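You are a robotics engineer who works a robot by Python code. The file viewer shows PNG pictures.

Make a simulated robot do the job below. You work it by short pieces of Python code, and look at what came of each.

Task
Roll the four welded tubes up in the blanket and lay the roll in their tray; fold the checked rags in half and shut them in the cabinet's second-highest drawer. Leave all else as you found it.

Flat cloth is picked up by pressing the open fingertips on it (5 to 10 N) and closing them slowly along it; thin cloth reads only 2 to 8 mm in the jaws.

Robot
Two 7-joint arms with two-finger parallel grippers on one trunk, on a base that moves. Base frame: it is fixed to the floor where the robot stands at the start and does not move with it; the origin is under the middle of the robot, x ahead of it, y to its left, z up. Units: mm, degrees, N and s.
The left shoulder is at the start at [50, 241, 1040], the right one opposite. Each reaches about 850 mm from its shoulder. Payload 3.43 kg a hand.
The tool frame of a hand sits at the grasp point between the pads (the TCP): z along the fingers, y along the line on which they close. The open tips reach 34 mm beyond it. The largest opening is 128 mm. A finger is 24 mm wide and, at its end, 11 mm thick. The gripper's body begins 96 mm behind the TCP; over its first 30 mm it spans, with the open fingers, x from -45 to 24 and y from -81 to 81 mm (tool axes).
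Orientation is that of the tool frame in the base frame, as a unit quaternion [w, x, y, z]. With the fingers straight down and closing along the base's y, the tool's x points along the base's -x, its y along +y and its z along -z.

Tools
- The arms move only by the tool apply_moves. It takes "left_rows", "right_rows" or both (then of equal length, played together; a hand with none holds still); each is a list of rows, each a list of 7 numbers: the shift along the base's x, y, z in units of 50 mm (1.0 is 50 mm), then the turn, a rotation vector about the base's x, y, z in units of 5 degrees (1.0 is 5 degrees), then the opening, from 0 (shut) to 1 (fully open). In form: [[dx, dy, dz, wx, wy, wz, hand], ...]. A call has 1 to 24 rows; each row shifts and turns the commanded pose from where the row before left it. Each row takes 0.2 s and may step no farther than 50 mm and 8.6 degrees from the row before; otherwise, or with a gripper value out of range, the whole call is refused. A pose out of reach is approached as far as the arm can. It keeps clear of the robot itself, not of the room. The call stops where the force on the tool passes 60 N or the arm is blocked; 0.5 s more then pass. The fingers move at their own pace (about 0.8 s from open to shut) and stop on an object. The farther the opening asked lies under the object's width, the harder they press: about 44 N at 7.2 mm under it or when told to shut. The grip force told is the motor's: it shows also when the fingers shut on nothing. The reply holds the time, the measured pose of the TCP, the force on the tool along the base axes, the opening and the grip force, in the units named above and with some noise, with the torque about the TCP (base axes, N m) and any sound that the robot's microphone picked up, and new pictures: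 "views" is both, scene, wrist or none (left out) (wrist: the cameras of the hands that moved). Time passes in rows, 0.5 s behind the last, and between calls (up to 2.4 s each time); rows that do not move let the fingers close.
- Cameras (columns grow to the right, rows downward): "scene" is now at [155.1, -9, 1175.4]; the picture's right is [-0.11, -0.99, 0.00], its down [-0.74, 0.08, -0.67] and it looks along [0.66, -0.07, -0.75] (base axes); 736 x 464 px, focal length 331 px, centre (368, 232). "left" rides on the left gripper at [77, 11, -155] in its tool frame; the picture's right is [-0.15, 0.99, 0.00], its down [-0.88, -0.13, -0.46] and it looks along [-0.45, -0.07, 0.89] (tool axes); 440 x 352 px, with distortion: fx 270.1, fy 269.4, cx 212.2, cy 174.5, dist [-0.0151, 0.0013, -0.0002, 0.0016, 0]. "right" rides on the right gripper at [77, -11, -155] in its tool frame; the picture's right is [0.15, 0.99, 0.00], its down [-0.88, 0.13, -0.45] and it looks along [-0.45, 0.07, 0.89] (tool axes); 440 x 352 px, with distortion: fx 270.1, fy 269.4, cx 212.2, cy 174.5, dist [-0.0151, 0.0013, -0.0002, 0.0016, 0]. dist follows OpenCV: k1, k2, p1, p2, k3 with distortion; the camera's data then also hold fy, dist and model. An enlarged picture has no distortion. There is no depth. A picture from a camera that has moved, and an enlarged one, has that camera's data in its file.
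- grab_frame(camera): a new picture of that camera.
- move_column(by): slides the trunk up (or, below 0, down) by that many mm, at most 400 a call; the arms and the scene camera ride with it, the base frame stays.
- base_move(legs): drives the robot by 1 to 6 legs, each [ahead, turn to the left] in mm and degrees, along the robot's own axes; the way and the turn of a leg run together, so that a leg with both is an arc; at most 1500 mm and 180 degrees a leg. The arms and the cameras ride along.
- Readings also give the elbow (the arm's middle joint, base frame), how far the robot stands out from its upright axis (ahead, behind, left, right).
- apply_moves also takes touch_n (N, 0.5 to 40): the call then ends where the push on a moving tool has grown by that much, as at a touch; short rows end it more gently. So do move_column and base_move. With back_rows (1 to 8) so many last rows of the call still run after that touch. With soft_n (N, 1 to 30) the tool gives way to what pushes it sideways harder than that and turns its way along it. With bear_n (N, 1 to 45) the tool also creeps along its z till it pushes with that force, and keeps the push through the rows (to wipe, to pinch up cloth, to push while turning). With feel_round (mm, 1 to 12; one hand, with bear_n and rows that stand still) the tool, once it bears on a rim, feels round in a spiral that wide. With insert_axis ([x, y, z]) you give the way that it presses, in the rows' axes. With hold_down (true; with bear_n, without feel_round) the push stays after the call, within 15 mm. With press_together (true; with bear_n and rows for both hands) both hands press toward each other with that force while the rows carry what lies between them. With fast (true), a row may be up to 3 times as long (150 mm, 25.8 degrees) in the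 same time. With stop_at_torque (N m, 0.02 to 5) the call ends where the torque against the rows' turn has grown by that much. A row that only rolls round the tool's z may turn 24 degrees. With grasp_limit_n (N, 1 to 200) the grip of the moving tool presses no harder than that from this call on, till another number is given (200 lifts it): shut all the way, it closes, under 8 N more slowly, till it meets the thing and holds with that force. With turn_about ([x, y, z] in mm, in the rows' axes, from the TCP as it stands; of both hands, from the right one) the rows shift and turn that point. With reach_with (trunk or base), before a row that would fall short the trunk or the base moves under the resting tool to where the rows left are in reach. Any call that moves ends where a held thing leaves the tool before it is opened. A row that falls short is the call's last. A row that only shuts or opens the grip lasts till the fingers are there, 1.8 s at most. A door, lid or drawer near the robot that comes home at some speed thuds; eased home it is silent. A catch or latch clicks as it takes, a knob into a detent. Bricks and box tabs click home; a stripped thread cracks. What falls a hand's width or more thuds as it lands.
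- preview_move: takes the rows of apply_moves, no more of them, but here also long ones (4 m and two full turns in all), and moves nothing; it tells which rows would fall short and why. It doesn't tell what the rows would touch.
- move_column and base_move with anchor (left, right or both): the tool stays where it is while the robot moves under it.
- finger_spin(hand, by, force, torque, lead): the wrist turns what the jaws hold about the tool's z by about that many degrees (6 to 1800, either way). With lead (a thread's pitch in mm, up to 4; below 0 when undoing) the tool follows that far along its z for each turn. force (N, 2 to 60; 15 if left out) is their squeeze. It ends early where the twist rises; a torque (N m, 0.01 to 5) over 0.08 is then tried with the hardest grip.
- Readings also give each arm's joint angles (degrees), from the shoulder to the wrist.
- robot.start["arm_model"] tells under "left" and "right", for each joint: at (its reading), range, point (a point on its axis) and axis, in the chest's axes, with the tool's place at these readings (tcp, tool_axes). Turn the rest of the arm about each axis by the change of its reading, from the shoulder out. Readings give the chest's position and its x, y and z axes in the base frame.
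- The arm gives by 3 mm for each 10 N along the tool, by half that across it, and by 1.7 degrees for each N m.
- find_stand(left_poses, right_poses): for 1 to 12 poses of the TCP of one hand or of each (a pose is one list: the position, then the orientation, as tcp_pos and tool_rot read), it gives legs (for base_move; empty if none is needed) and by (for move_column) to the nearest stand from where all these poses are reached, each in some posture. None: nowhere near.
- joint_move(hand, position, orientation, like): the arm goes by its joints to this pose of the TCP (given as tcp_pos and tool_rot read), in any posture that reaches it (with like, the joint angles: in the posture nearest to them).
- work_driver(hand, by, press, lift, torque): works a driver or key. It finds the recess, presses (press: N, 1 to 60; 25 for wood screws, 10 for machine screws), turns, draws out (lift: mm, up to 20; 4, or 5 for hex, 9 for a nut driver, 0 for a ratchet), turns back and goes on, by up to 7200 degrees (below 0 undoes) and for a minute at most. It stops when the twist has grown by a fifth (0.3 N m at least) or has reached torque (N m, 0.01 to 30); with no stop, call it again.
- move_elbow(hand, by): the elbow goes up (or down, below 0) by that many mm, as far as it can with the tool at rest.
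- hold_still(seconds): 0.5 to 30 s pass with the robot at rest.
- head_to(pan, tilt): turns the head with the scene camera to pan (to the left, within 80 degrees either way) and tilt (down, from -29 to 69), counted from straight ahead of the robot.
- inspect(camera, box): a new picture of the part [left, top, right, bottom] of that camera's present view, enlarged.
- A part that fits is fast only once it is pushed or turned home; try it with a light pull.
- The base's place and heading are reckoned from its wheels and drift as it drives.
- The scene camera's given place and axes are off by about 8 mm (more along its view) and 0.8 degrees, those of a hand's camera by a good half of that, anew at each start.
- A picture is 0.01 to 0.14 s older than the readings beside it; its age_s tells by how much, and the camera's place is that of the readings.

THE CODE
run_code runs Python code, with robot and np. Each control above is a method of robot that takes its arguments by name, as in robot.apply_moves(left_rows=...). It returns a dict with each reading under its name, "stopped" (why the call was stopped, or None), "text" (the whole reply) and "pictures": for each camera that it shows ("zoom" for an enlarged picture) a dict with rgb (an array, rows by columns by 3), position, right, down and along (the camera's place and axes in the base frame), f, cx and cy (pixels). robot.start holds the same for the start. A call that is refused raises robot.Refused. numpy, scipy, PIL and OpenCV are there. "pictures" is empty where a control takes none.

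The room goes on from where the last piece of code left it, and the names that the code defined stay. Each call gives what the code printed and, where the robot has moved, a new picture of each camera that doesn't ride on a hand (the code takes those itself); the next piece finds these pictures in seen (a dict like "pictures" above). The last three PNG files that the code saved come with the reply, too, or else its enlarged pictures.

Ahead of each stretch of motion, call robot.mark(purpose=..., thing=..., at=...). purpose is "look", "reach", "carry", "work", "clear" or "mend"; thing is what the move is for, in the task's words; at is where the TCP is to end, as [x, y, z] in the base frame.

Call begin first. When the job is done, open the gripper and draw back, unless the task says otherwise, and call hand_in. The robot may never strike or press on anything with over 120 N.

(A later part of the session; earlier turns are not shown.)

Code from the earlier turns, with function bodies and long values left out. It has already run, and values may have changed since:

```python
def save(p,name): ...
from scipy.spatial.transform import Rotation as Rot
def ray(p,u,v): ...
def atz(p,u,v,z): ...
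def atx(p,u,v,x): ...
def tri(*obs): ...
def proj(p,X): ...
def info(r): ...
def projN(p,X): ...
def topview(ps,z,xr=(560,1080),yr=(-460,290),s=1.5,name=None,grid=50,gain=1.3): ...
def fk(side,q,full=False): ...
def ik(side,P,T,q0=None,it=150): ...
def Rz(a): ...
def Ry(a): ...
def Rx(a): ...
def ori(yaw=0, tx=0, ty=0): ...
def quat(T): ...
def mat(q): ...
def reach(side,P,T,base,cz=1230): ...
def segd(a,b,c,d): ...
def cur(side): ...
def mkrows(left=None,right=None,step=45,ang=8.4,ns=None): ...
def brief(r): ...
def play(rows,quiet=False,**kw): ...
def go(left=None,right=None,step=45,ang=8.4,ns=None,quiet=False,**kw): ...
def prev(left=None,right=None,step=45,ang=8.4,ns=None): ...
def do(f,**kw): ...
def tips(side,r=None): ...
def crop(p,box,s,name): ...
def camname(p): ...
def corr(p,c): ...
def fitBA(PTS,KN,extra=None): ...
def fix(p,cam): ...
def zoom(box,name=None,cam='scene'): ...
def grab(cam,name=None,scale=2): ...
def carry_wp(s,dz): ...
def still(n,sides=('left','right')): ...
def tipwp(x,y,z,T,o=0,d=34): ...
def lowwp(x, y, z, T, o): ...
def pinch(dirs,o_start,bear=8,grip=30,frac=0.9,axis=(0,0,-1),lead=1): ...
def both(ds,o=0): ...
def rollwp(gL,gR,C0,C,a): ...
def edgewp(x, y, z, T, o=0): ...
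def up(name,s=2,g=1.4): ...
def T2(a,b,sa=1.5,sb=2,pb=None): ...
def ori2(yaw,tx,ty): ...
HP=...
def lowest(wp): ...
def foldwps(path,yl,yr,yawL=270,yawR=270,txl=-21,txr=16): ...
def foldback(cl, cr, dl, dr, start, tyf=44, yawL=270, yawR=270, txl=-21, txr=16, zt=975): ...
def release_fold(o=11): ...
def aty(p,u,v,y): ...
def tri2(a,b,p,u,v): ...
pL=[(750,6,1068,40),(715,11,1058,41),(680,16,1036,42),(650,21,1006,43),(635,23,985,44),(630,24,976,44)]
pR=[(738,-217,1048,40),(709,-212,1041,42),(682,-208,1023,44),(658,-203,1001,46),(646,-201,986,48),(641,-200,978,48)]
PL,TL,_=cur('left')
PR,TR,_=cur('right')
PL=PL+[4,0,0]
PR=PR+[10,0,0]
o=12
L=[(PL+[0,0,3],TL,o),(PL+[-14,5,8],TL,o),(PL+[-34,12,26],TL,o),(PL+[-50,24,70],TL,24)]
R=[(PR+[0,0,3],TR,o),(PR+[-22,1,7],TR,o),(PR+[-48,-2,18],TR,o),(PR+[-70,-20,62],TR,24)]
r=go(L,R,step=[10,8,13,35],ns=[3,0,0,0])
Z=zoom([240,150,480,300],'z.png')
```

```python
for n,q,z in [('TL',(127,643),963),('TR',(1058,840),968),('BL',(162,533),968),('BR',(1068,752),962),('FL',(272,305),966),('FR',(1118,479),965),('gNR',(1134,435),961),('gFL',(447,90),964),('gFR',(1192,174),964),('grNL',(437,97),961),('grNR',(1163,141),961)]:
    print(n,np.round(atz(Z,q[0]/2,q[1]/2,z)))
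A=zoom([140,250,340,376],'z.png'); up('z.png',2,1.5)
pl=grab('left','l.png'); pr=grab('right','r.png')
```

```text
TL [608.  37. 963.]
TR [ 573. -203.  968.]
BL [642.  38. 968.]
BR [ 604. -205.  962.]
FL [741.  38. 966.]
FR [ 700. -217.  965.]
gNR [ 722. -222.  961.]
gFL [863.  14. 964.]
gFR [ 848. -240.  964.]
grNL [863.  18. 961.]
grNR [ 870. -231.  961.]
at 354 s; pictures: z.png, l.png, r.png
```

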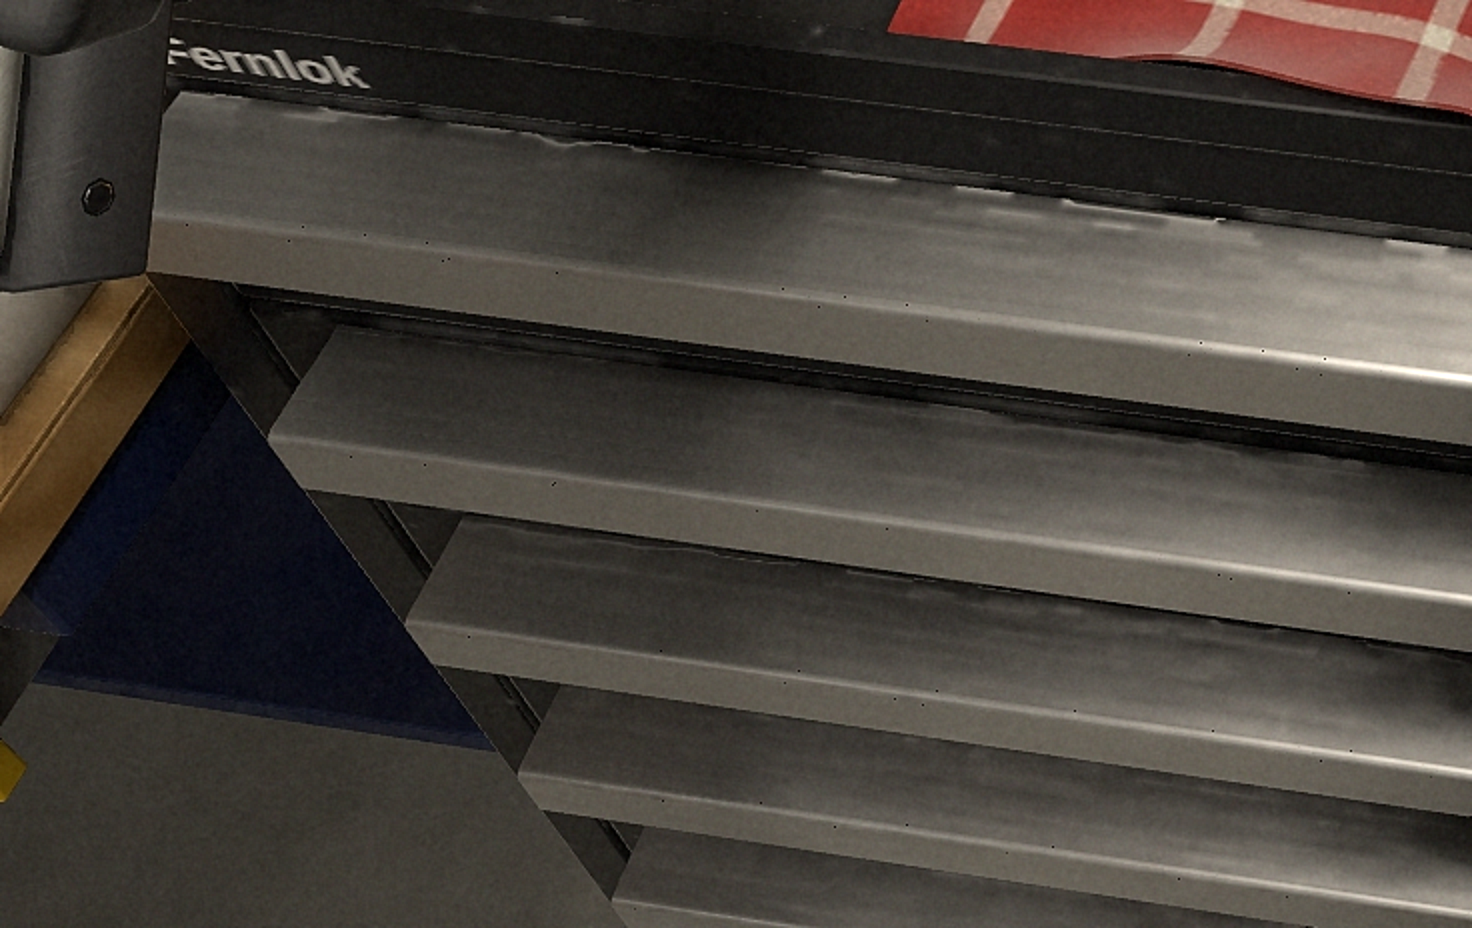

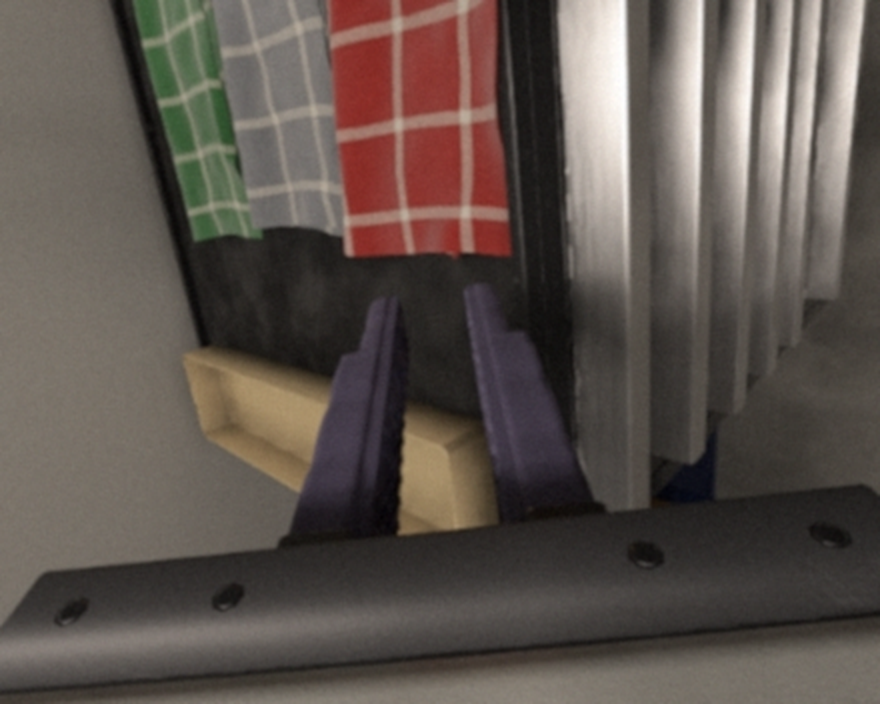

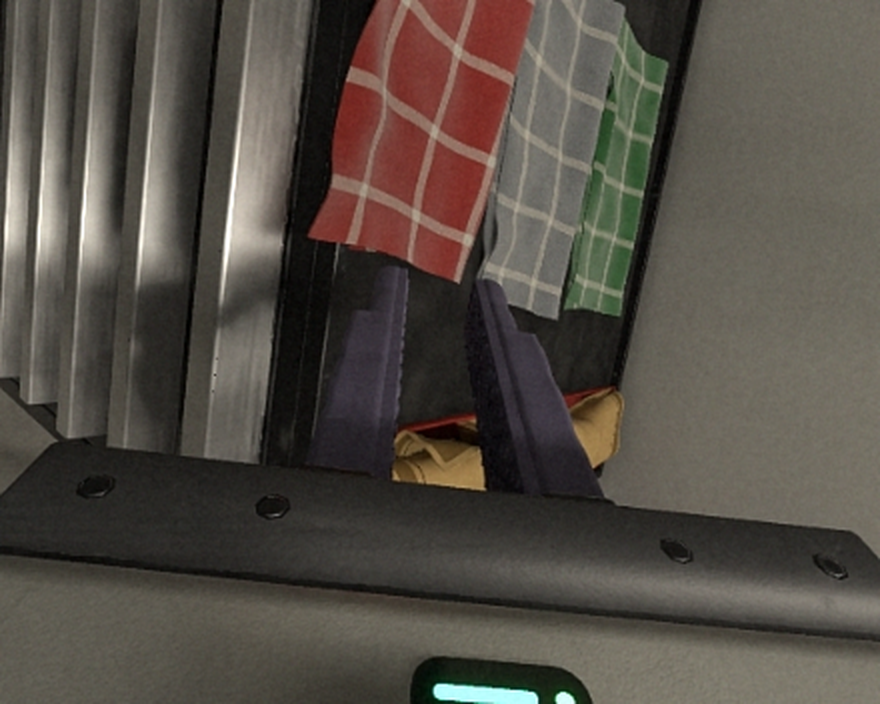

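```python
for n,a,b in [('top front',(270,438),(690,463)),('lip bottom',(303,487),(706,443)),('back',(338,327),(652,455)),('h3 top front',(405,622),(736,415))]:
    print(n,tri((A,a[0]/2,a[1]/2),(pl,b[0]/2,b[1]/2)))
for q in [(121,447),(107,447),(135,200),(150,10)]: print('r',q,[np.round(atz(pr,q[0]/2,q[1]/2,z)).tolist() for z in (815,835)])
for q in [(270,438),(800,510),(1400,590)]: print('A',q,[np.round(atz(A,q[0]/2,q[1]/2,z)).tolist() for z in (825,835)])
Rz_=zoom([30,150,130,230],'r.png','right'); up('r.png',2,1.3)
```

```text
top front (array([576.91 , 224.62 , 811.519]), [0.6, 0.6])
lip bottom (array([563.381, 204.304, 815.797]), [1.4, 1.4])
back (array([596.846, 210.307, 833.844]), [2.6, 2.6])
h3 top front (array([571.477, 219.446, 724.883]), [1.4, 1.4])
r (121, 447) [[562.0, -353.0, 815.0], [553.0, -345.0, 835.0]]
r (107, 447) [[553.0, -352.0, 815.0], [545.0, -344.0, 835.0]]
r (135, 200) [[562.0, -195.0, 815.0], [553.0, -196.0, 835.0]]
r (150, 10) [[563.0, -86.0, 815.0], [555.0, -93.0, 835.0]]
A (270, 438) [[570.0, 214.0, 825.0], [565.0, 207.0, 835.0]]
A (800, 510) [[567.0, 76.0, 825.0], [562.0, 71.0, 835.0]]
A (1400, 590) [[565.0, -74.0, 825.0], [560.0, -76.0, 835.0]]
at 354 s; pictures: r.png
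```

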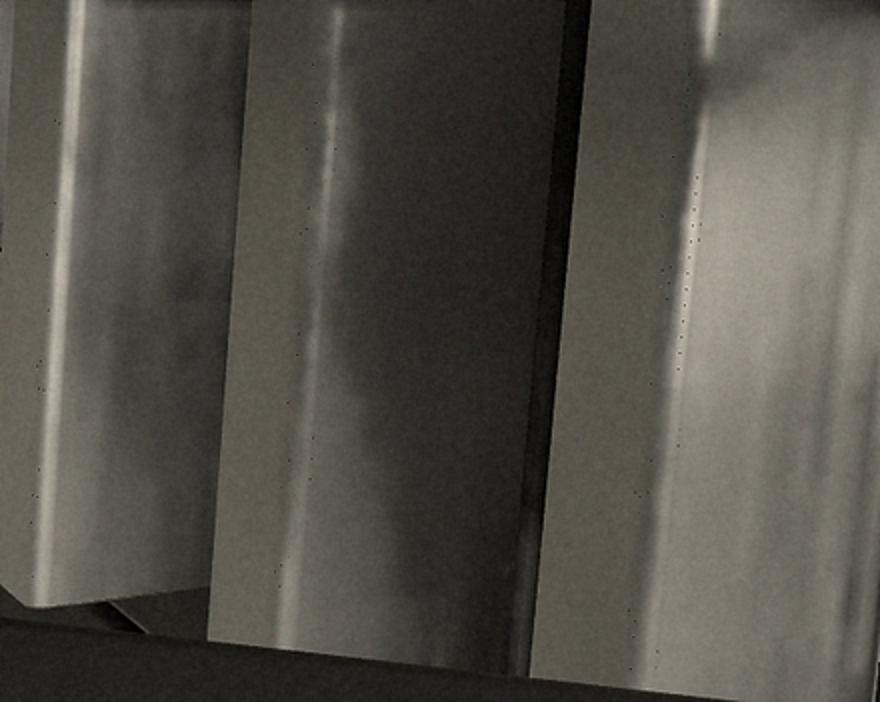

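```python
for q in [(202,440),(228,200),(246,10)]: print('h1',np.round(atz(pr,q[0]/2,q[1]/2,928)))
for q in [(150,215),(800,298),(1400,372)]: print('h1A',np.round(atz(A,q[0]/2,q[1]/2,928)))
def Tlev(a,roll=0,pitch=0):
    z=np.array([np.cos(np.radians(a))*np.cos(np.radians(pitch)),np.sin(np.radians(a))*np.cos(np.radians(pitch)),-np.sin(np.radians(pitch))])
    x=np.array([-np.sin(np.radians(a)),np.cos(np.radians(a)),0])*(1 if roll==0 else -1)
    return np.c_[x,np.cross(z,x),z]
PR,TR,_=cur('right')
for a,y,roll in [(40,-290,0),(55,-290,0),(65,-280,0),(40,-280,1),(30,-300,1)]:
    T=Tlev(a,roll); print(a,y,roll,end=' ')
    Wp=[tipwp(530,-270,990,ori2(270,35,60) if roll==0 else ori2(180,30,55),40),tipwp(515,y-25,860,T,40),tipwp(535,y-22,825,T,40),tipwp(575,y,825,T,40),tipwp(325,y,825,T,20)]
    prev(None,Wp)
```

```text
h1 [ 553. -310.  928.]
h1 [ 556. -191.  928.]
h1 [ 557. -108.  928.]
h1A [565. 195. 928.]
h1A [562.  47. 928.]
h1A [560. -82. 928.]
40 -290 0 16 rows: right hand would fall short: row 1, 2, 3, 4, 5, 6, 7, 8, 12, 13, 14, 15, 16 (row 1: joint 4 at its end (1 is at the shoulder); short by 12.0 mm and 2.0 degrees; no clear posture reaches the last pose from here; it does with the base -200.0 mm ahead and 0.0 to the left; it does with the tool turned by [-7.0, 8.0, 11.0] degrees about the base axes; with reach_with the robot looks for a place from which the rows are in reach)
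55 -290 0 17 rows: right hand would fall short: row 1, 2, 3, 4, 5, 6, 7, 8, 9, 12, 13, 14, 15, 16, 17 (row 1: joint 4 at its end (1 is at the shoulder); short by 12.0 mm and 2.0 degrees; another posture of the arm reaches the last pose; with reach_with the robot looks for a place from which the rows are in reach)
65 -280 0 18 rows: right hand would fall short: row 1, 2, 3, 4, 17, 18 (row 1: joint 4 at its end (1 is at the shoulder); short by 12.0 mm and 2.0 degrees; another posture of the arm reaches the last pose; with reach_with the robot looks for a place from which the rows are in reach)
40 -280 1 (coarse rows; 29 fine)
29 rows: right hand would fall short: row 2, 3, 4, 5, 11 (row 2: joint 4 at its end (1 is at the shoulder); short by 20.0 mm and 19.0 degrees; no clear posture reaches the last pose from here; it does with the base -100.0 mm ahead and 0.0 to the left; it does with the tool turned by [0.0, 0.0, 15.0] degrees about the base axes; with reach_with the robot looks for a place from which the rows are in reach)
30 -300 1 (coarse rows; 30 fine)
30 rows: right hand would fall short: row 2, 3, 4, 5, 6, 12 (row 2: joint 4 at its end (1 is at the shoulder); short by 20.0 mm and 19.0 degrees; no clear posture reaches the last pose from here; it does with the base -100.0 mm ahead and 0.0 to the left; it does with the tool turned by [-11.0, 18.0, 21.0] degrees about the base axes; with reach_with the robot looks for a place from which the rows are in reach)
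at 354 s; pictures: scene
```

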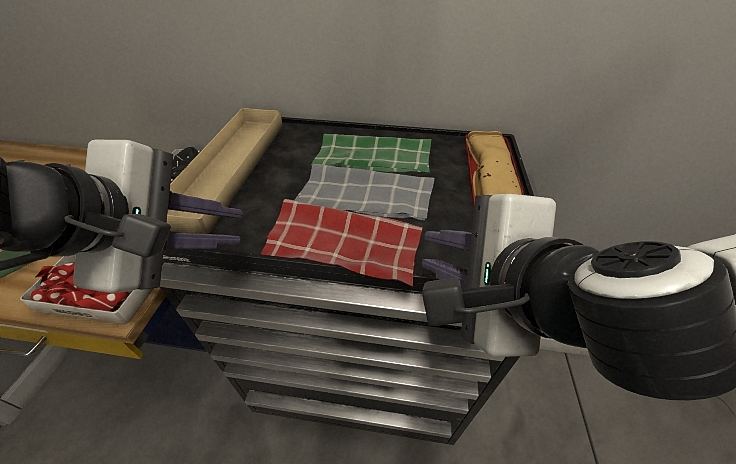

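```python
am=robot.start['arm_model']['right']
def pv(left=None,right=None,**kw):
    import io,contextlib
    with contextlib.redirect_stdout(io.StringIO()): r=prev(left,right,**kw)
    return r['text']
for a,y,pit in [(45,-300,0),(55,-300,0),(55,-320,0),(65,-300,0),(55,-300,15),(65,-300,15),(45,-320,15)]:
    T=Tlev(a,0,pit)
    Wp=[tipwp(560,-250,1005,ori2(270,28,36),40),tipwp(535,-290,945,ori2(270,42,35),40),tipwp(528,y-30,860,ori2(270,a,60),40),tipwp(535,y-30,826,T,40),tipwp(575,y,825,T,40),tipwp(325,y,825,T,20)]
    print(a,y,pit,pv(None,Wp)[:330])
```

```text
45 -300 0 every row is in reach
55 -300 0 every row is in reach
55 -320 0 every row is in reach
65 -300 0 every row is in reach
55 -300 15 every row is in reach
65 -300 15 every row is in reach
45 -320 15 every row is in reach
at 354 s; pictures: scene
```

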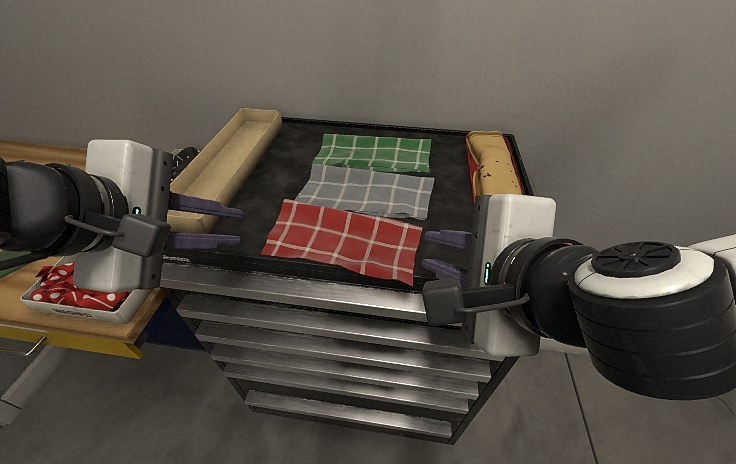

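```python
print(HP.min(0),HP.max(0),len(HP))
def handpts(wp):
    P,T,o=wp
    f=[[x,y*(o/2+t),z] for x in(-12,12) for y in(-1,1) for z,th in ((34,11),(5,13),(4,19),(-45,22),(-96,22)) for t in (0,th)]
    return P+np.array(f)@T.T, P+HP@T.T
def boxd(X,lo,hi):
    d=np.maximum(np.maximum(np.array(lo)-X,X-np.array(hi)),0); return np.linalg.norm(d,axis=1).min()
BOX={'cab':([588,-432,0],[1050,252,969]),'h1':([552,-372,905],[600,214,930]),'h2':([552,-372,812],[600,214,838]),'h3':([552,-372,712],[600,214,740]),'tray':([618,-402,960],[1025,-312,1020]),'bin':([636,133,960],[1032,240,1002])}
def clear(side,Wp,boxes=None,n=5):
    boxes=boxes or BOX
    P0,T0,o0=cur(side); 
    for w in Wp:
        res={}
        rv=Rot.from_matrix(w[1]@T0.T).as_rotvec()
        for k in range(1,n+1):
            f=k/n; wp=(P0+(w[0]-P0)*f,Rot.from_rotvec(rv*f).as_matrix()@T0,o0+(w[2]-o0)*f)
            F,H=handpts(wp)
            for nm,(lo,hi) in boxes.items():
                res[nm]=(min(res.get(nm,(999,999))[0],boxd(F,lo,hi)),min(res.get(nm,(999,999))[1],boxd(H,lo,hi)))
        print(np.round(w[0]+34*w[1][:,2]),{k:(round(v[0]),round(v[1])) for k,v in res.items() if min(v)<60})
        P0,T0,o0=w
a,y=48,-295; TH=Tlev(a,0,0)
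Wp=[tipwp(552,-250,1008,ori2(270,28,36),30),tipwp(515,-290,950,ori2(270,42,35),36),tipwp(510,y-40,865,ori2(270,a,62),42),tipwp(528,y-42,826,TH,44)]
clear('right',Wp); print(pv(None,Wp+[tipwp(575,y,825,TH,44),tipwp(315,y,825,TH,20)]))
```

```text
[ -92  -81 -185] [108  81 -96] 16
[ 552. -250. 1008.] {'cab': (48, 134)}
[ 515. -290.  950.] {'cab': (34, 84), 'h1': (30, 112)}
[ 510. -335.  865.] {'cab': (46, 77), 'h1': (11, 103), 'h2': (44, 147)}
[ 528. -337.  826.] {'cab': (51, 97), 'h1': (28, 109), 'h2': (17, 138), 'h3': (55, 120)}
every row is in reach
at 354 s; pictures: scene
```

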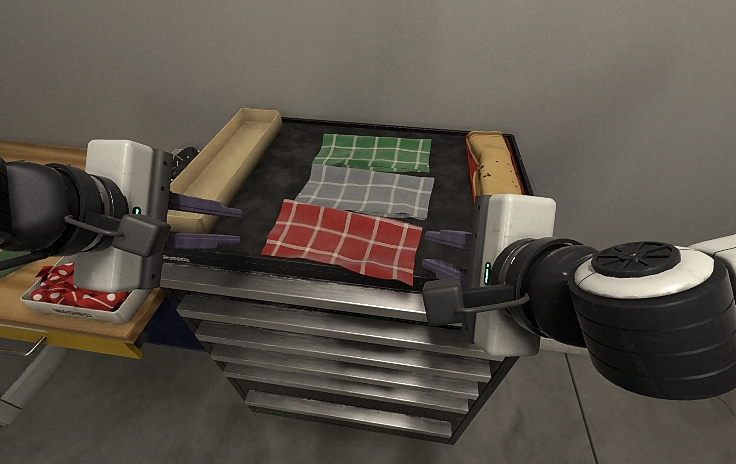

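```python
Wp=[tipwp(548,-252,1006,ori2(270,28,35),30),tipwp(505,-292,945,ori2(270,42,34),36),tipwp(500,y-42,865,ori2(270,a,62),42),tipwp(526,y-44,826,TH,44)]
t=pv(None,Wp,step=35); print(t); assert 'every row' in t
robot.mark(purpose="reach",thing="the cabinet's second-highest drawer",at=[552.,-320.,825.])
r=go(None,Wp,step=35)
pr=grab('right','r.png'); up('r.png',1,1.4)
A=zoom([420,280,580,380],'z.png'); up('z.png',2,1.4)
```

```text
every row is in reach
t=358.1 stop=None
 L P=[560.5, 53.8, 1070.3] z=[ 0.68 -0.18 -0.71] x=[-0.12 -0.98  0.13] F=[-1.2, 1.2, -0.4] open=24.0 grip=0.1 q=[112, 71, -112, 138, -124, 57, -17]
 R P=[502.9, -363.2, 826.1] z=[0.67 0.74 0.  ] x=[-0.74  0.67 -0.  ] F=[-2.7, -1.6, -0.9] open=45.1 grip=0.1 q=[-13, 50, -37, 91, -165, -40, -74]
 base [116.8, -183.9, 2.8] chest z 1231
 >> right joints allow a turn about the tool's z of: [270.0, -90.0]
 >> stops so far: 1
at 358 s; pictures: scene, r.png, z.png
```

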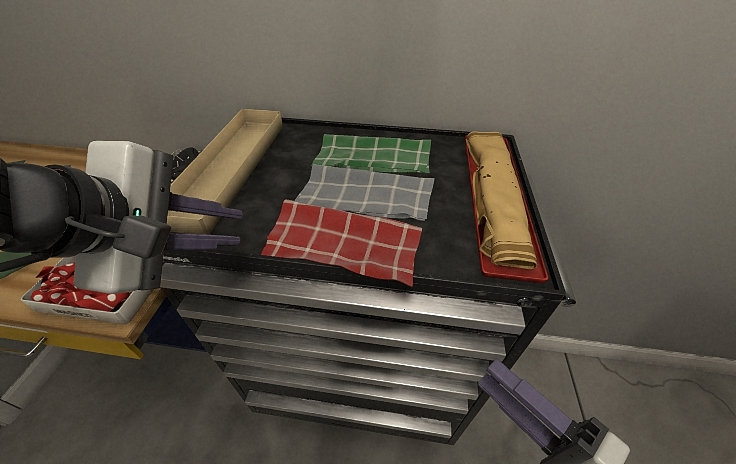

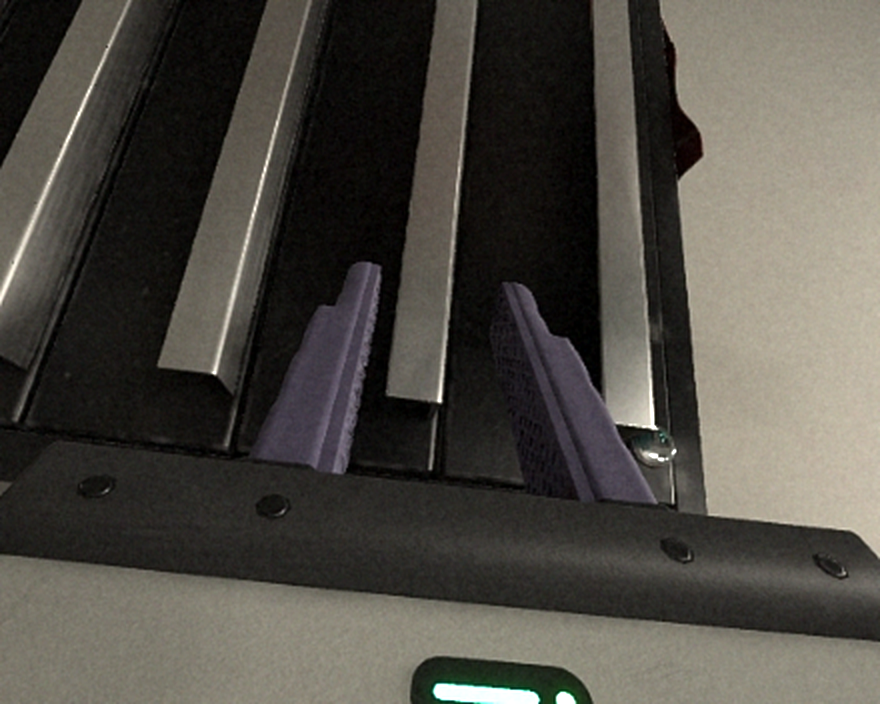

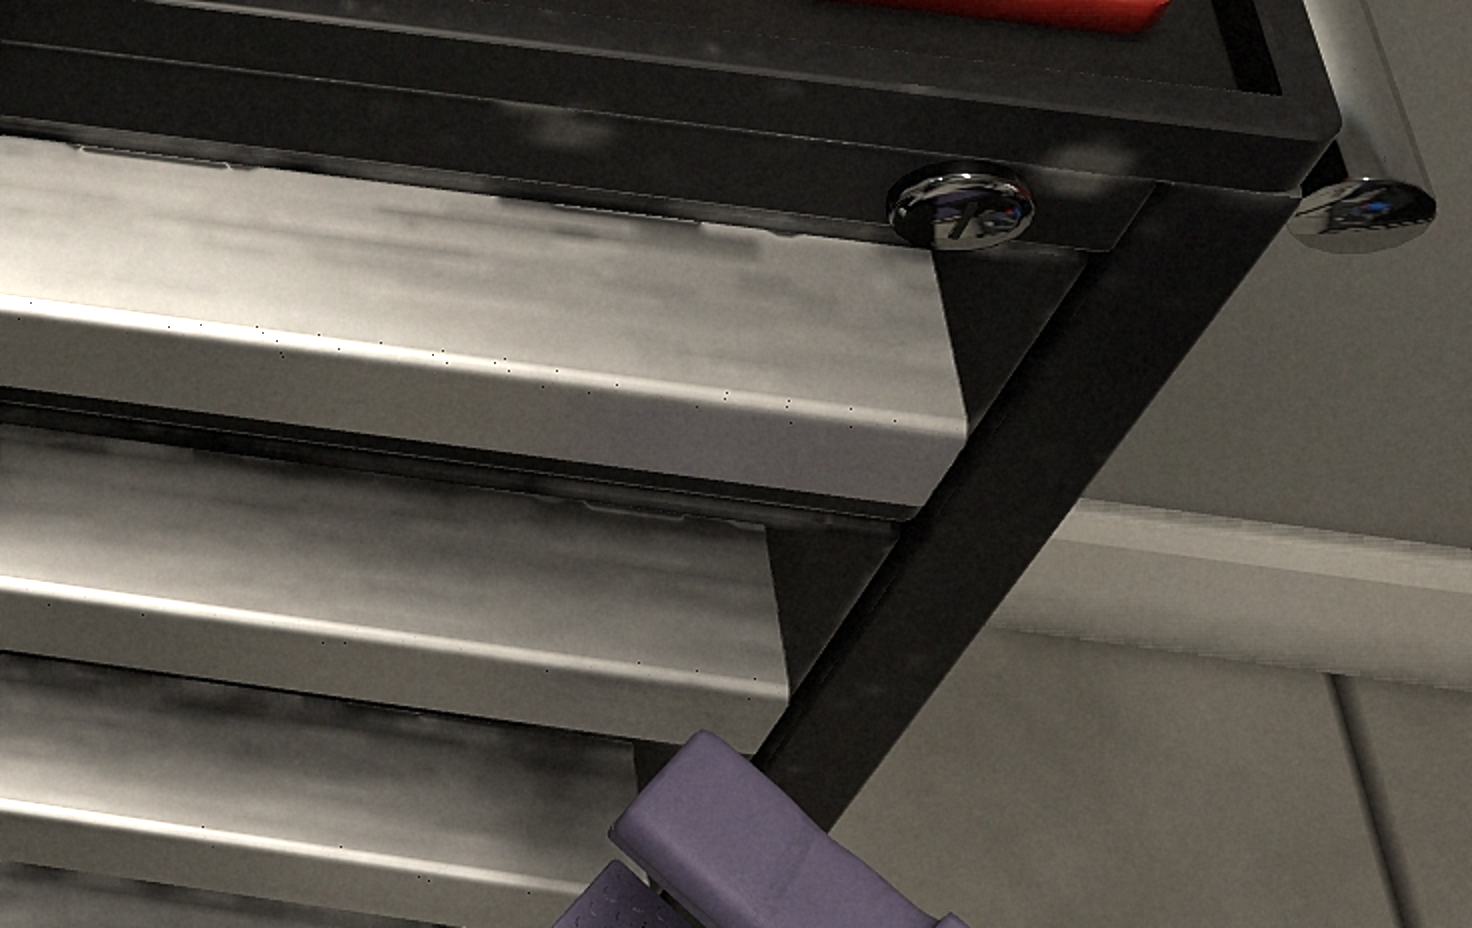

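```python
print('top front',tri((A,790/2,695/2),(pr,443/2,403/2)))
print('lip bottom',tri((A,755/2,755/2),(pr,387/2,394/2)))
print('h1 top front',tri((A,968/2,430/2),(pr,655/2,428/2)))
for q in [(477,10),(437,10),(460,200),(411,200)]: print(q,np.round(atx(pr,q[0]/2,q[1]/2,555)))
```

```text
top front (array([ 552.926, -371.367,  834.315]), [0.6, 0.6])
lip bottom (array([ 551.908, -371.324,  811.143]), [0.1, 0.1])
h1 top front (array([ 554.039, -370.862,  926.438]), [0.2, 0.2])
(477, 10) [ 555. -140.  833.]
(437, 10) [ 555. -145.  811.]
(460, 200) [ 555. -270.  834.]
(411, 200) [ 555. -274.  810.]
at 358 s; pictures: none, as the robot has not moved
```

```python
g=np.array([574,-292,822.5]); w=tipwp(*g,TH,44)
r=go(None,[w,(w[0],TH,0)],step=22,ns=[0,1],grasp_limit_n=200)
robot.mark(purpose="work",thing="the cabinet's second-highest drawer",at=[float(x) for x in w[0]+[-245,5,0]])
PD=np.array([-1,0.02,0])
P,T,_=cur('right')
r=go(None,[(P+20*PD,T,0)],step=5,touch_n=30)
```

```text
t=360.3 stop=None
 L P=[560.5, 53.9, 1070.2] z=[ 0.68 -0.18 -0.71] x=[-0.12 -0.98  0.13] F=[-1.1, 0.2, -0.3] open=24.0 grip=0.1 q=[112, 71, -112, 138, -124, 57, -17]
 R P=[551.9, -318.1, 823.1] z=[0.67 0.74 0.  ] x=[-0.74  0.67  0.  ] F=[-2.2, -2.0, 0.4] open=24.0 grip=44.6 q=[4, 48, -54, 87, -152, -36, -81]
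 base [116.8, -183.9, 2.8] chest z 1230
 >> right joints allow a turn about the tool's z of: [270.0, -90.0]
 >> stops so far: 1
t=361.8 stop=None
 L P=[560.5, 53.9, 1070.2] z=[ 0.68 -0.18 -0.71] x=[-0.12 -0.98  0.13] F=[-0.6, 0.7, -0.2] open=24.0 grip=0.0 q=[112, 71, -112, 138, -124, 57, -17]
 R P=[533.5, -317.7, 823.1] z=[0.67 0.74 0.  ] x=[-0.74  0.67 -0.  ] F=[2.3, -2.1, -0.3] open=24.0 grip=44.1 q=[4, 50, -59, 89, -145, -38, -89]
 base [116.7, -183.9, 2.8] chest z 1231
 >> right joints allow a turn about the tool's z of: [280.0, -90.0]
 >> stops so far: 1
at 362 s; pictures: scene
```

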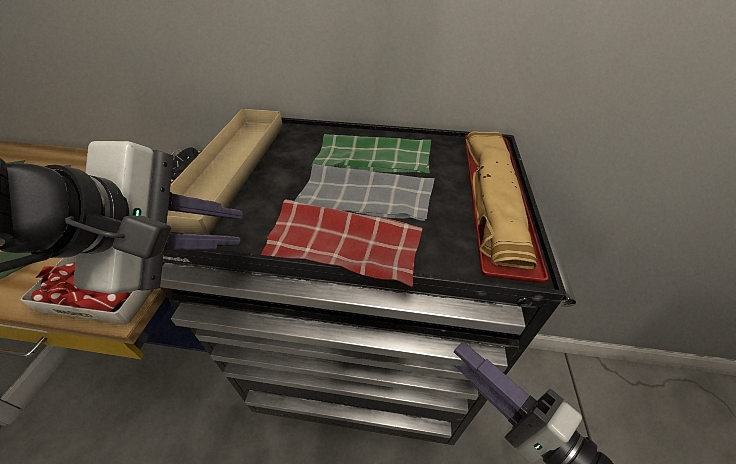

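```python
P,T,_=cur('right')
steps=[8,16,24,28,28,28,28,24,18,10,5]
rows=[[*(float(x) for x in PD*s/50),0,0,0,0] for s in steps]
print(sum(steps),robot.preview_move(right_rows=rows)['text'])
r=play({'right':rows},soft_n=12)
p=grab('scene','s.png')
```

```text
217 every row is in reach
t=364.4 stop=None
 L P=[560.6, 53.9, 1070.1] z=[ 0.68 -0.18 -0.71] x=[-0.12 -0.98  0.13] F=[-0.5, 0.7, -0.3] open=24.0 grip=0.0 q=[112, 71, -112, 138, -124, 57, -17]
 R P=[316.3, -313.0, 823.2] z=[0.67 0.74 0.  ] x=[-0.74  0.67 -0.  ] F=[1.5, 0.2, 2.6] open=23.8 grip=44.2 q=[-25, 55, -59, 102, -143, -53, -114]
 base [116.8, -183.9, 2.8] chest z 1231
 >> right joints allow a turn about the tool's z of: [10.0, -10.0]
 >> stops so far: 1
at 364 s; pictures: scene, s.png
```

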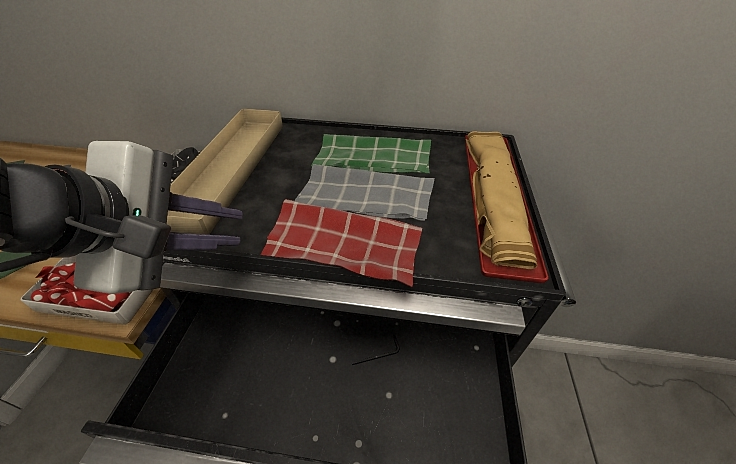

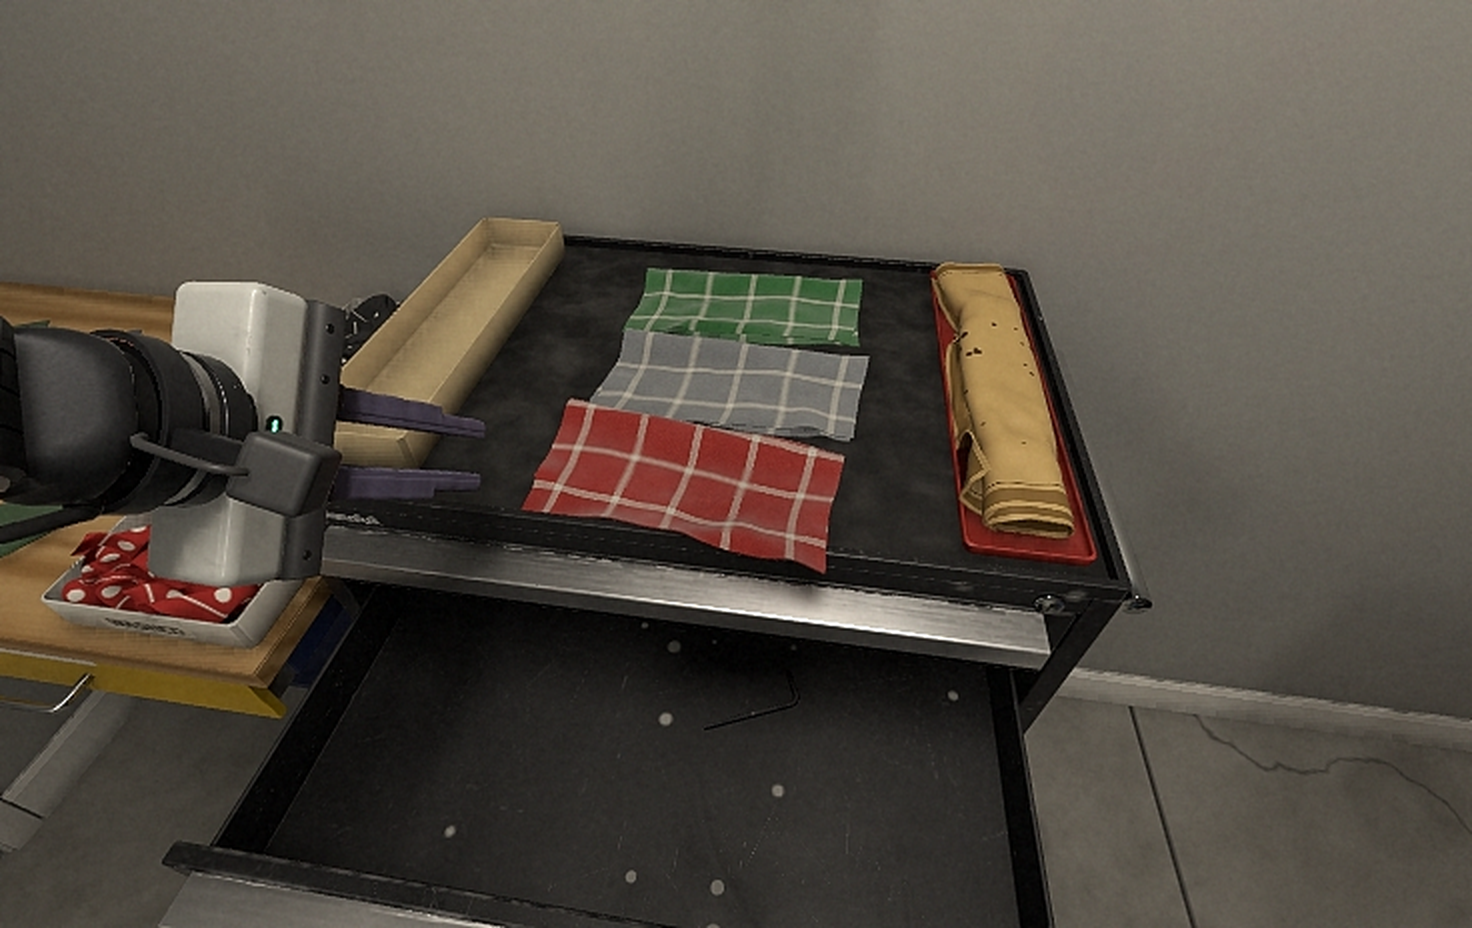

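```python
robot.mark(purpose="look",thing="the cabinet's second-highest drawer",at=[float(x) for x in cur('right')[0]])
r=do(robot.head_to,pan=4,tilt=58)
p=grab('scene','s.png')
A=zoom([110,200,540,464],'z.png'); up('z.png',2,2.0)
```

```text
t=365.6 stop=None
 L P=[560.7, 53.8, 1070.2] z=[ 0.68 -0.18 -0.71] x=[-0.12 -0.98  0.13] F=[-0.5, 0.6, -0.3] open=24.0 grip=0.1 q=[112, 71, -112, 138, -124, 57, -17]
 R P=[316.1, -313.0, 823.2] z=[0.67 0.74 0.  ] x=[-0.74  0.67 -0.  ] F=[1.6, -0.1, 2.9] open=24.0 grip=44.2 q=[-25, 55, -59, 102, -143, -53, -114]
 base [116.8, -183.9, 2.8] chest z 1231
 >> stops so far: 1
at 366 s; pictures: scene, s.png, z.png
```

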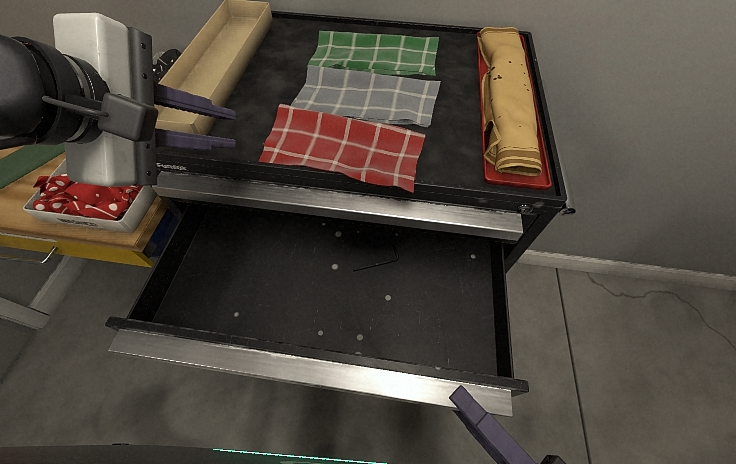

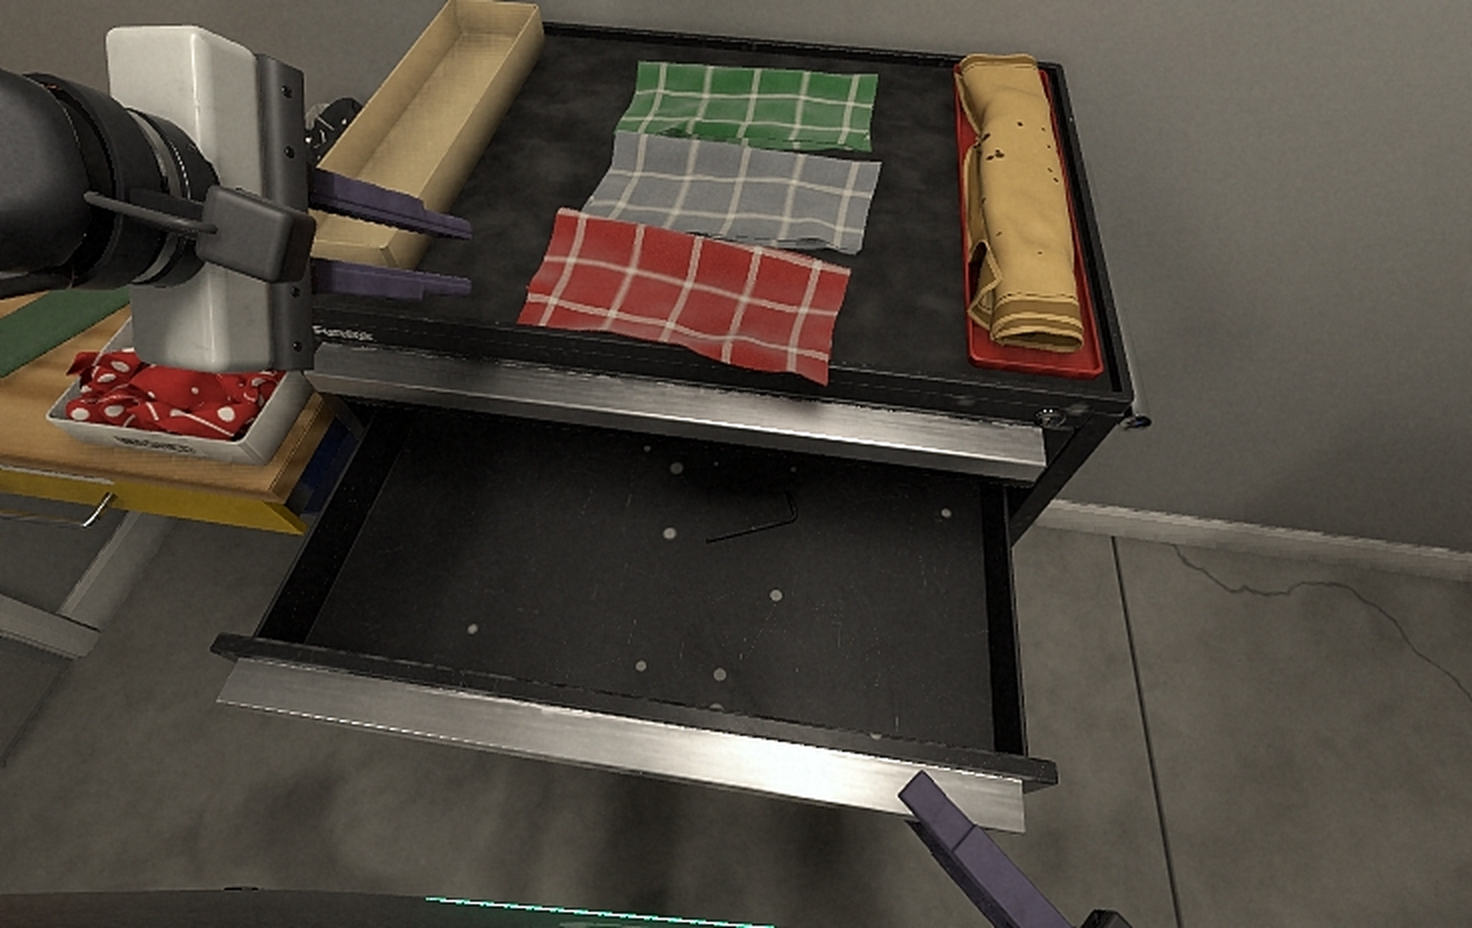

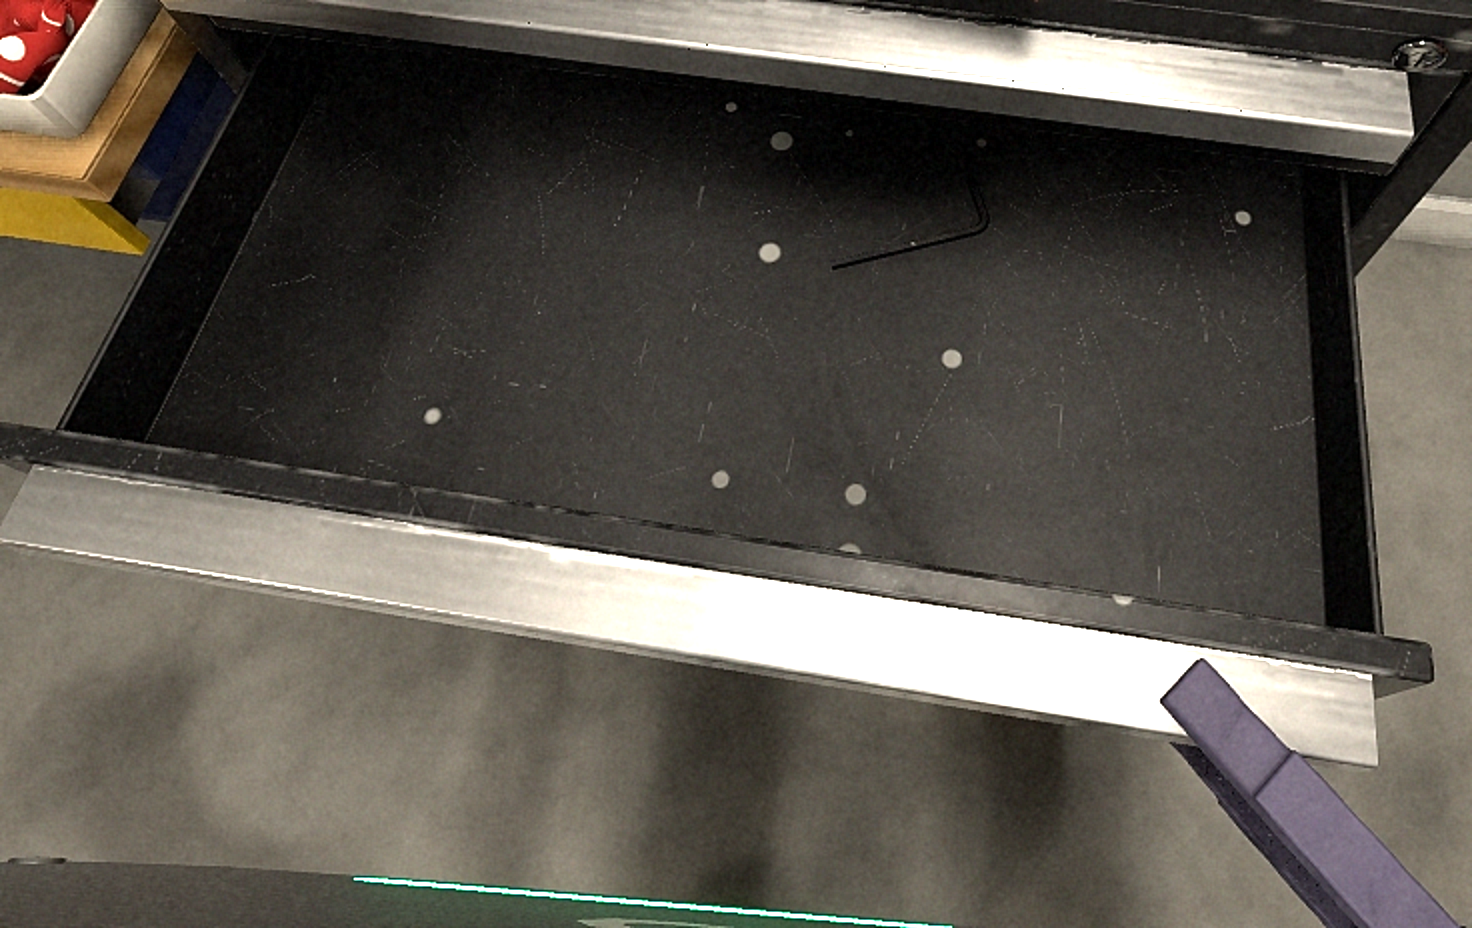

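```python
for n,q in dict(hL=(0,541),hR=(1378,764),hRb=(1372,677),pR=(1432,647)).items(): print(n,np.round(atz(A,q[0]/2,q[1]/2,834)))
for n,q in dict(Rtop=(1377,620),Rtop2=(1347,250),Ltop=(66,428),Ltop2=(237,100),Fin=(700,527),Fin2=(1300,622)).items(): print(n,[np.round(atz(A,q[0]/2,q[1]/2,z)).tolist() for z in (825,838)])
for n,q in dict(Rb=(1324,620),Rb2=(1308,250),Lb=(148,440),Lb2=(320,110),key0=(832,268),key1=(985,228),key2=(972,180),F=(700,527)).items(): print(n,[np.round(atz(A,q[0]/2,q[1]/2,z)).tolist() for z in (755,765,775)])
print(A['position'])
pr=grab('right','r.png'); up('r.png',1,1.4)
```

```text
hL [331. 212. 834.]
hR [ 318. -366.  834.]
hRb [ 350. -367.  834.]
pR [ 364. -392.  834.]
Rtop [[374.0, -374.0, 825.0], [371.0, -369.0, 838.0]]
Rtop2 [[549.0, -378.0, 825.0], [542.0, -372.0, 838.0]]
Ltop [[383.0, 215.0, 825.0], [380.0, 205.0, 838.0]]
Ltop2 [[564.0, 213.0, 825.0], [557.0, 203.0, 838.0]]
Fin [[375.0, -82.0, 825.0], [373.0, -84.0, 838.0]]
Fin2 [[369.0, -342.0, 825.0], [366.0, -338.0, 838.0]]
Rb [[384.0, -376.0, 755.0], [383.0, -373.0, 765.0], [381.0, -369.0, 775.0]]
Rb2 [[584.0, -383.0, 755.0], [578.0, -380.0, 765.0], [573.0, -376.0, 775.0]]
Lb [[397.0, 222.0, 755.0], [395.0, 216.0, 765.0], [393.0, 209.0, 775.0]]
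Lb2 [[604.0, 212.0, 755.0], [598.0, 205.0, 765.0], [592.0, 199.0, 775.0]]
key0 [[538.0, -115.0, 755.0], [534.0, -115.0, 765.0], [529.0, -116.0, 775.0]]
key1 [[574.0, -198.0, 755.0], [569.0, -198.0, 765.0], [564.0, -198.0, 775.0]]
key2 [[605.0, -188.0, 755.0], [600.0, -188.0, 765.0], [594.0, -188.0, 775.0]]
F [[390.0, -70.0, 755.0], [388.0, -72.0, 765.0], [386.0, -73.0, 775.0]]
[ 270.409 -171.991 1340.736]
at 366 s; pictures: r.png
```

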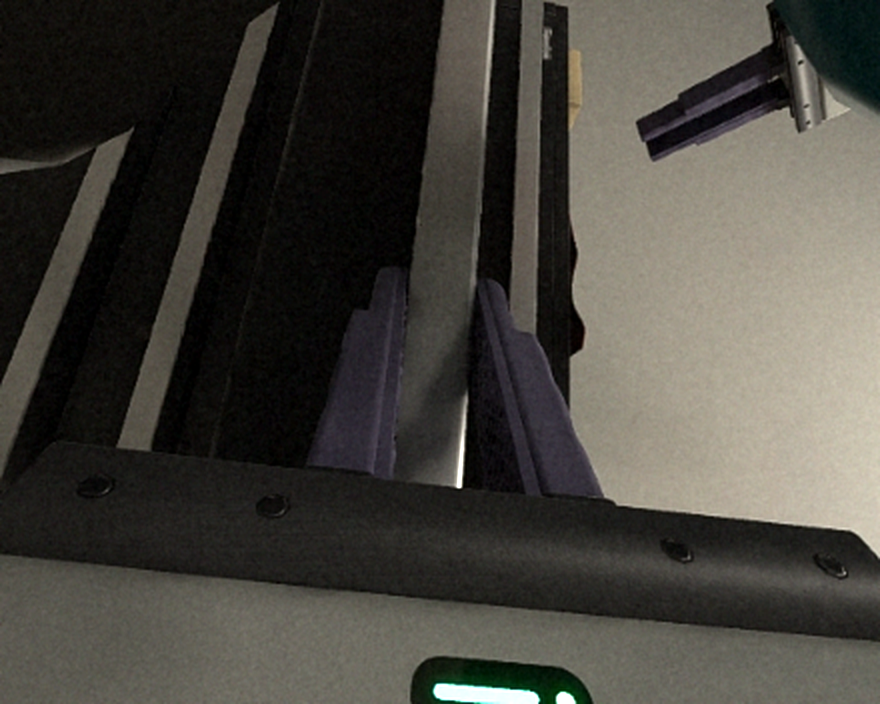

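```python
BOX['h2']=([316,-370,808],[370,214,840]); BOX['dR']=([350,-395,745],[600,-370,842]); BOX['dL']=([350,210,745],[600,238,842]); BOX['dF']=([350,-395,745],[376,238,842])
PRc,TRc,_=cur('right'); PLc,TLc,_=cur('left')
TP=ori2(176.5,0,30)
gl=lowwp(848,-7,985,TP,22); gr=lowwp(836,-216,985,TP,22)
WR=[(PRc,TRc,42),(PRc+[-36,-52,0],TRc,42),tipwp(325,-392,890,ori2(270,48,78),36),tipwp(475,-350,935,ori2(270,45,48),28),tipwp(610,-285,1030,ori2(250,26,30),22),tipwp(770,-228,1035,ori2(205,7,30),22),gr]
WL=[(PLc,TLc,24)]*4+[tipwp(650,35,1055,ori2(112,-8,38),22),tipwp(790,3,1035,ori2(155,-3,31),22),gl]
print(pv(WL[:4],WR[:4])); print(pv(WL,WR)); clear('right',WR); clear('left',WL[4:])
print(len(mkrows(WL,WR)['left']))
```

```text
every row is in reach
right hand would fall short: row 9, 10, 11 (row 9: joint 1, 2 at its end (1 is at the shoulder); short by 57.0 mm and 16.0 degrees; another posture of the arm reaches the last pose; with reach_with the robot looks for a place from which the rows are in reach)
[ 339. -288.  823.] {'h2': (0, 83), 'dR': (56, 68), 'dF': (2, 68)}
[ 303. -340.  823.] {'h2': (4, 93), 'dR': (44, 78), 'dF': (9, 78)}
[ 325. -392.  890.] {'h2': (0, 135), 'dR': (26, 129), 'dF': (26, 129)}
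[ 475. -350.  935.] {'h1': (57, 161), 'h2': (35, 101), 'dR': (27, 99), 'dF': (27, 99)}
[ 610. -285. 1030.] {'cab': (29, 108), 'h1': (41, 144), 'tray': (14, 96)}
[ 770. -228. 1035.] {'cab': (49, 125), 'tray': (22, 85)}
[ 846. -217.  990.] {'cab': (15, 95), 'tray': (58, 61)}
[ 650.   35. 1055.] {}
[ 790.    3. 1035.] {'cab': (56, 134)}
[858.  -8. 990.] {'cab': (15, 95)}
25
at 366 s; pictures: scene
```

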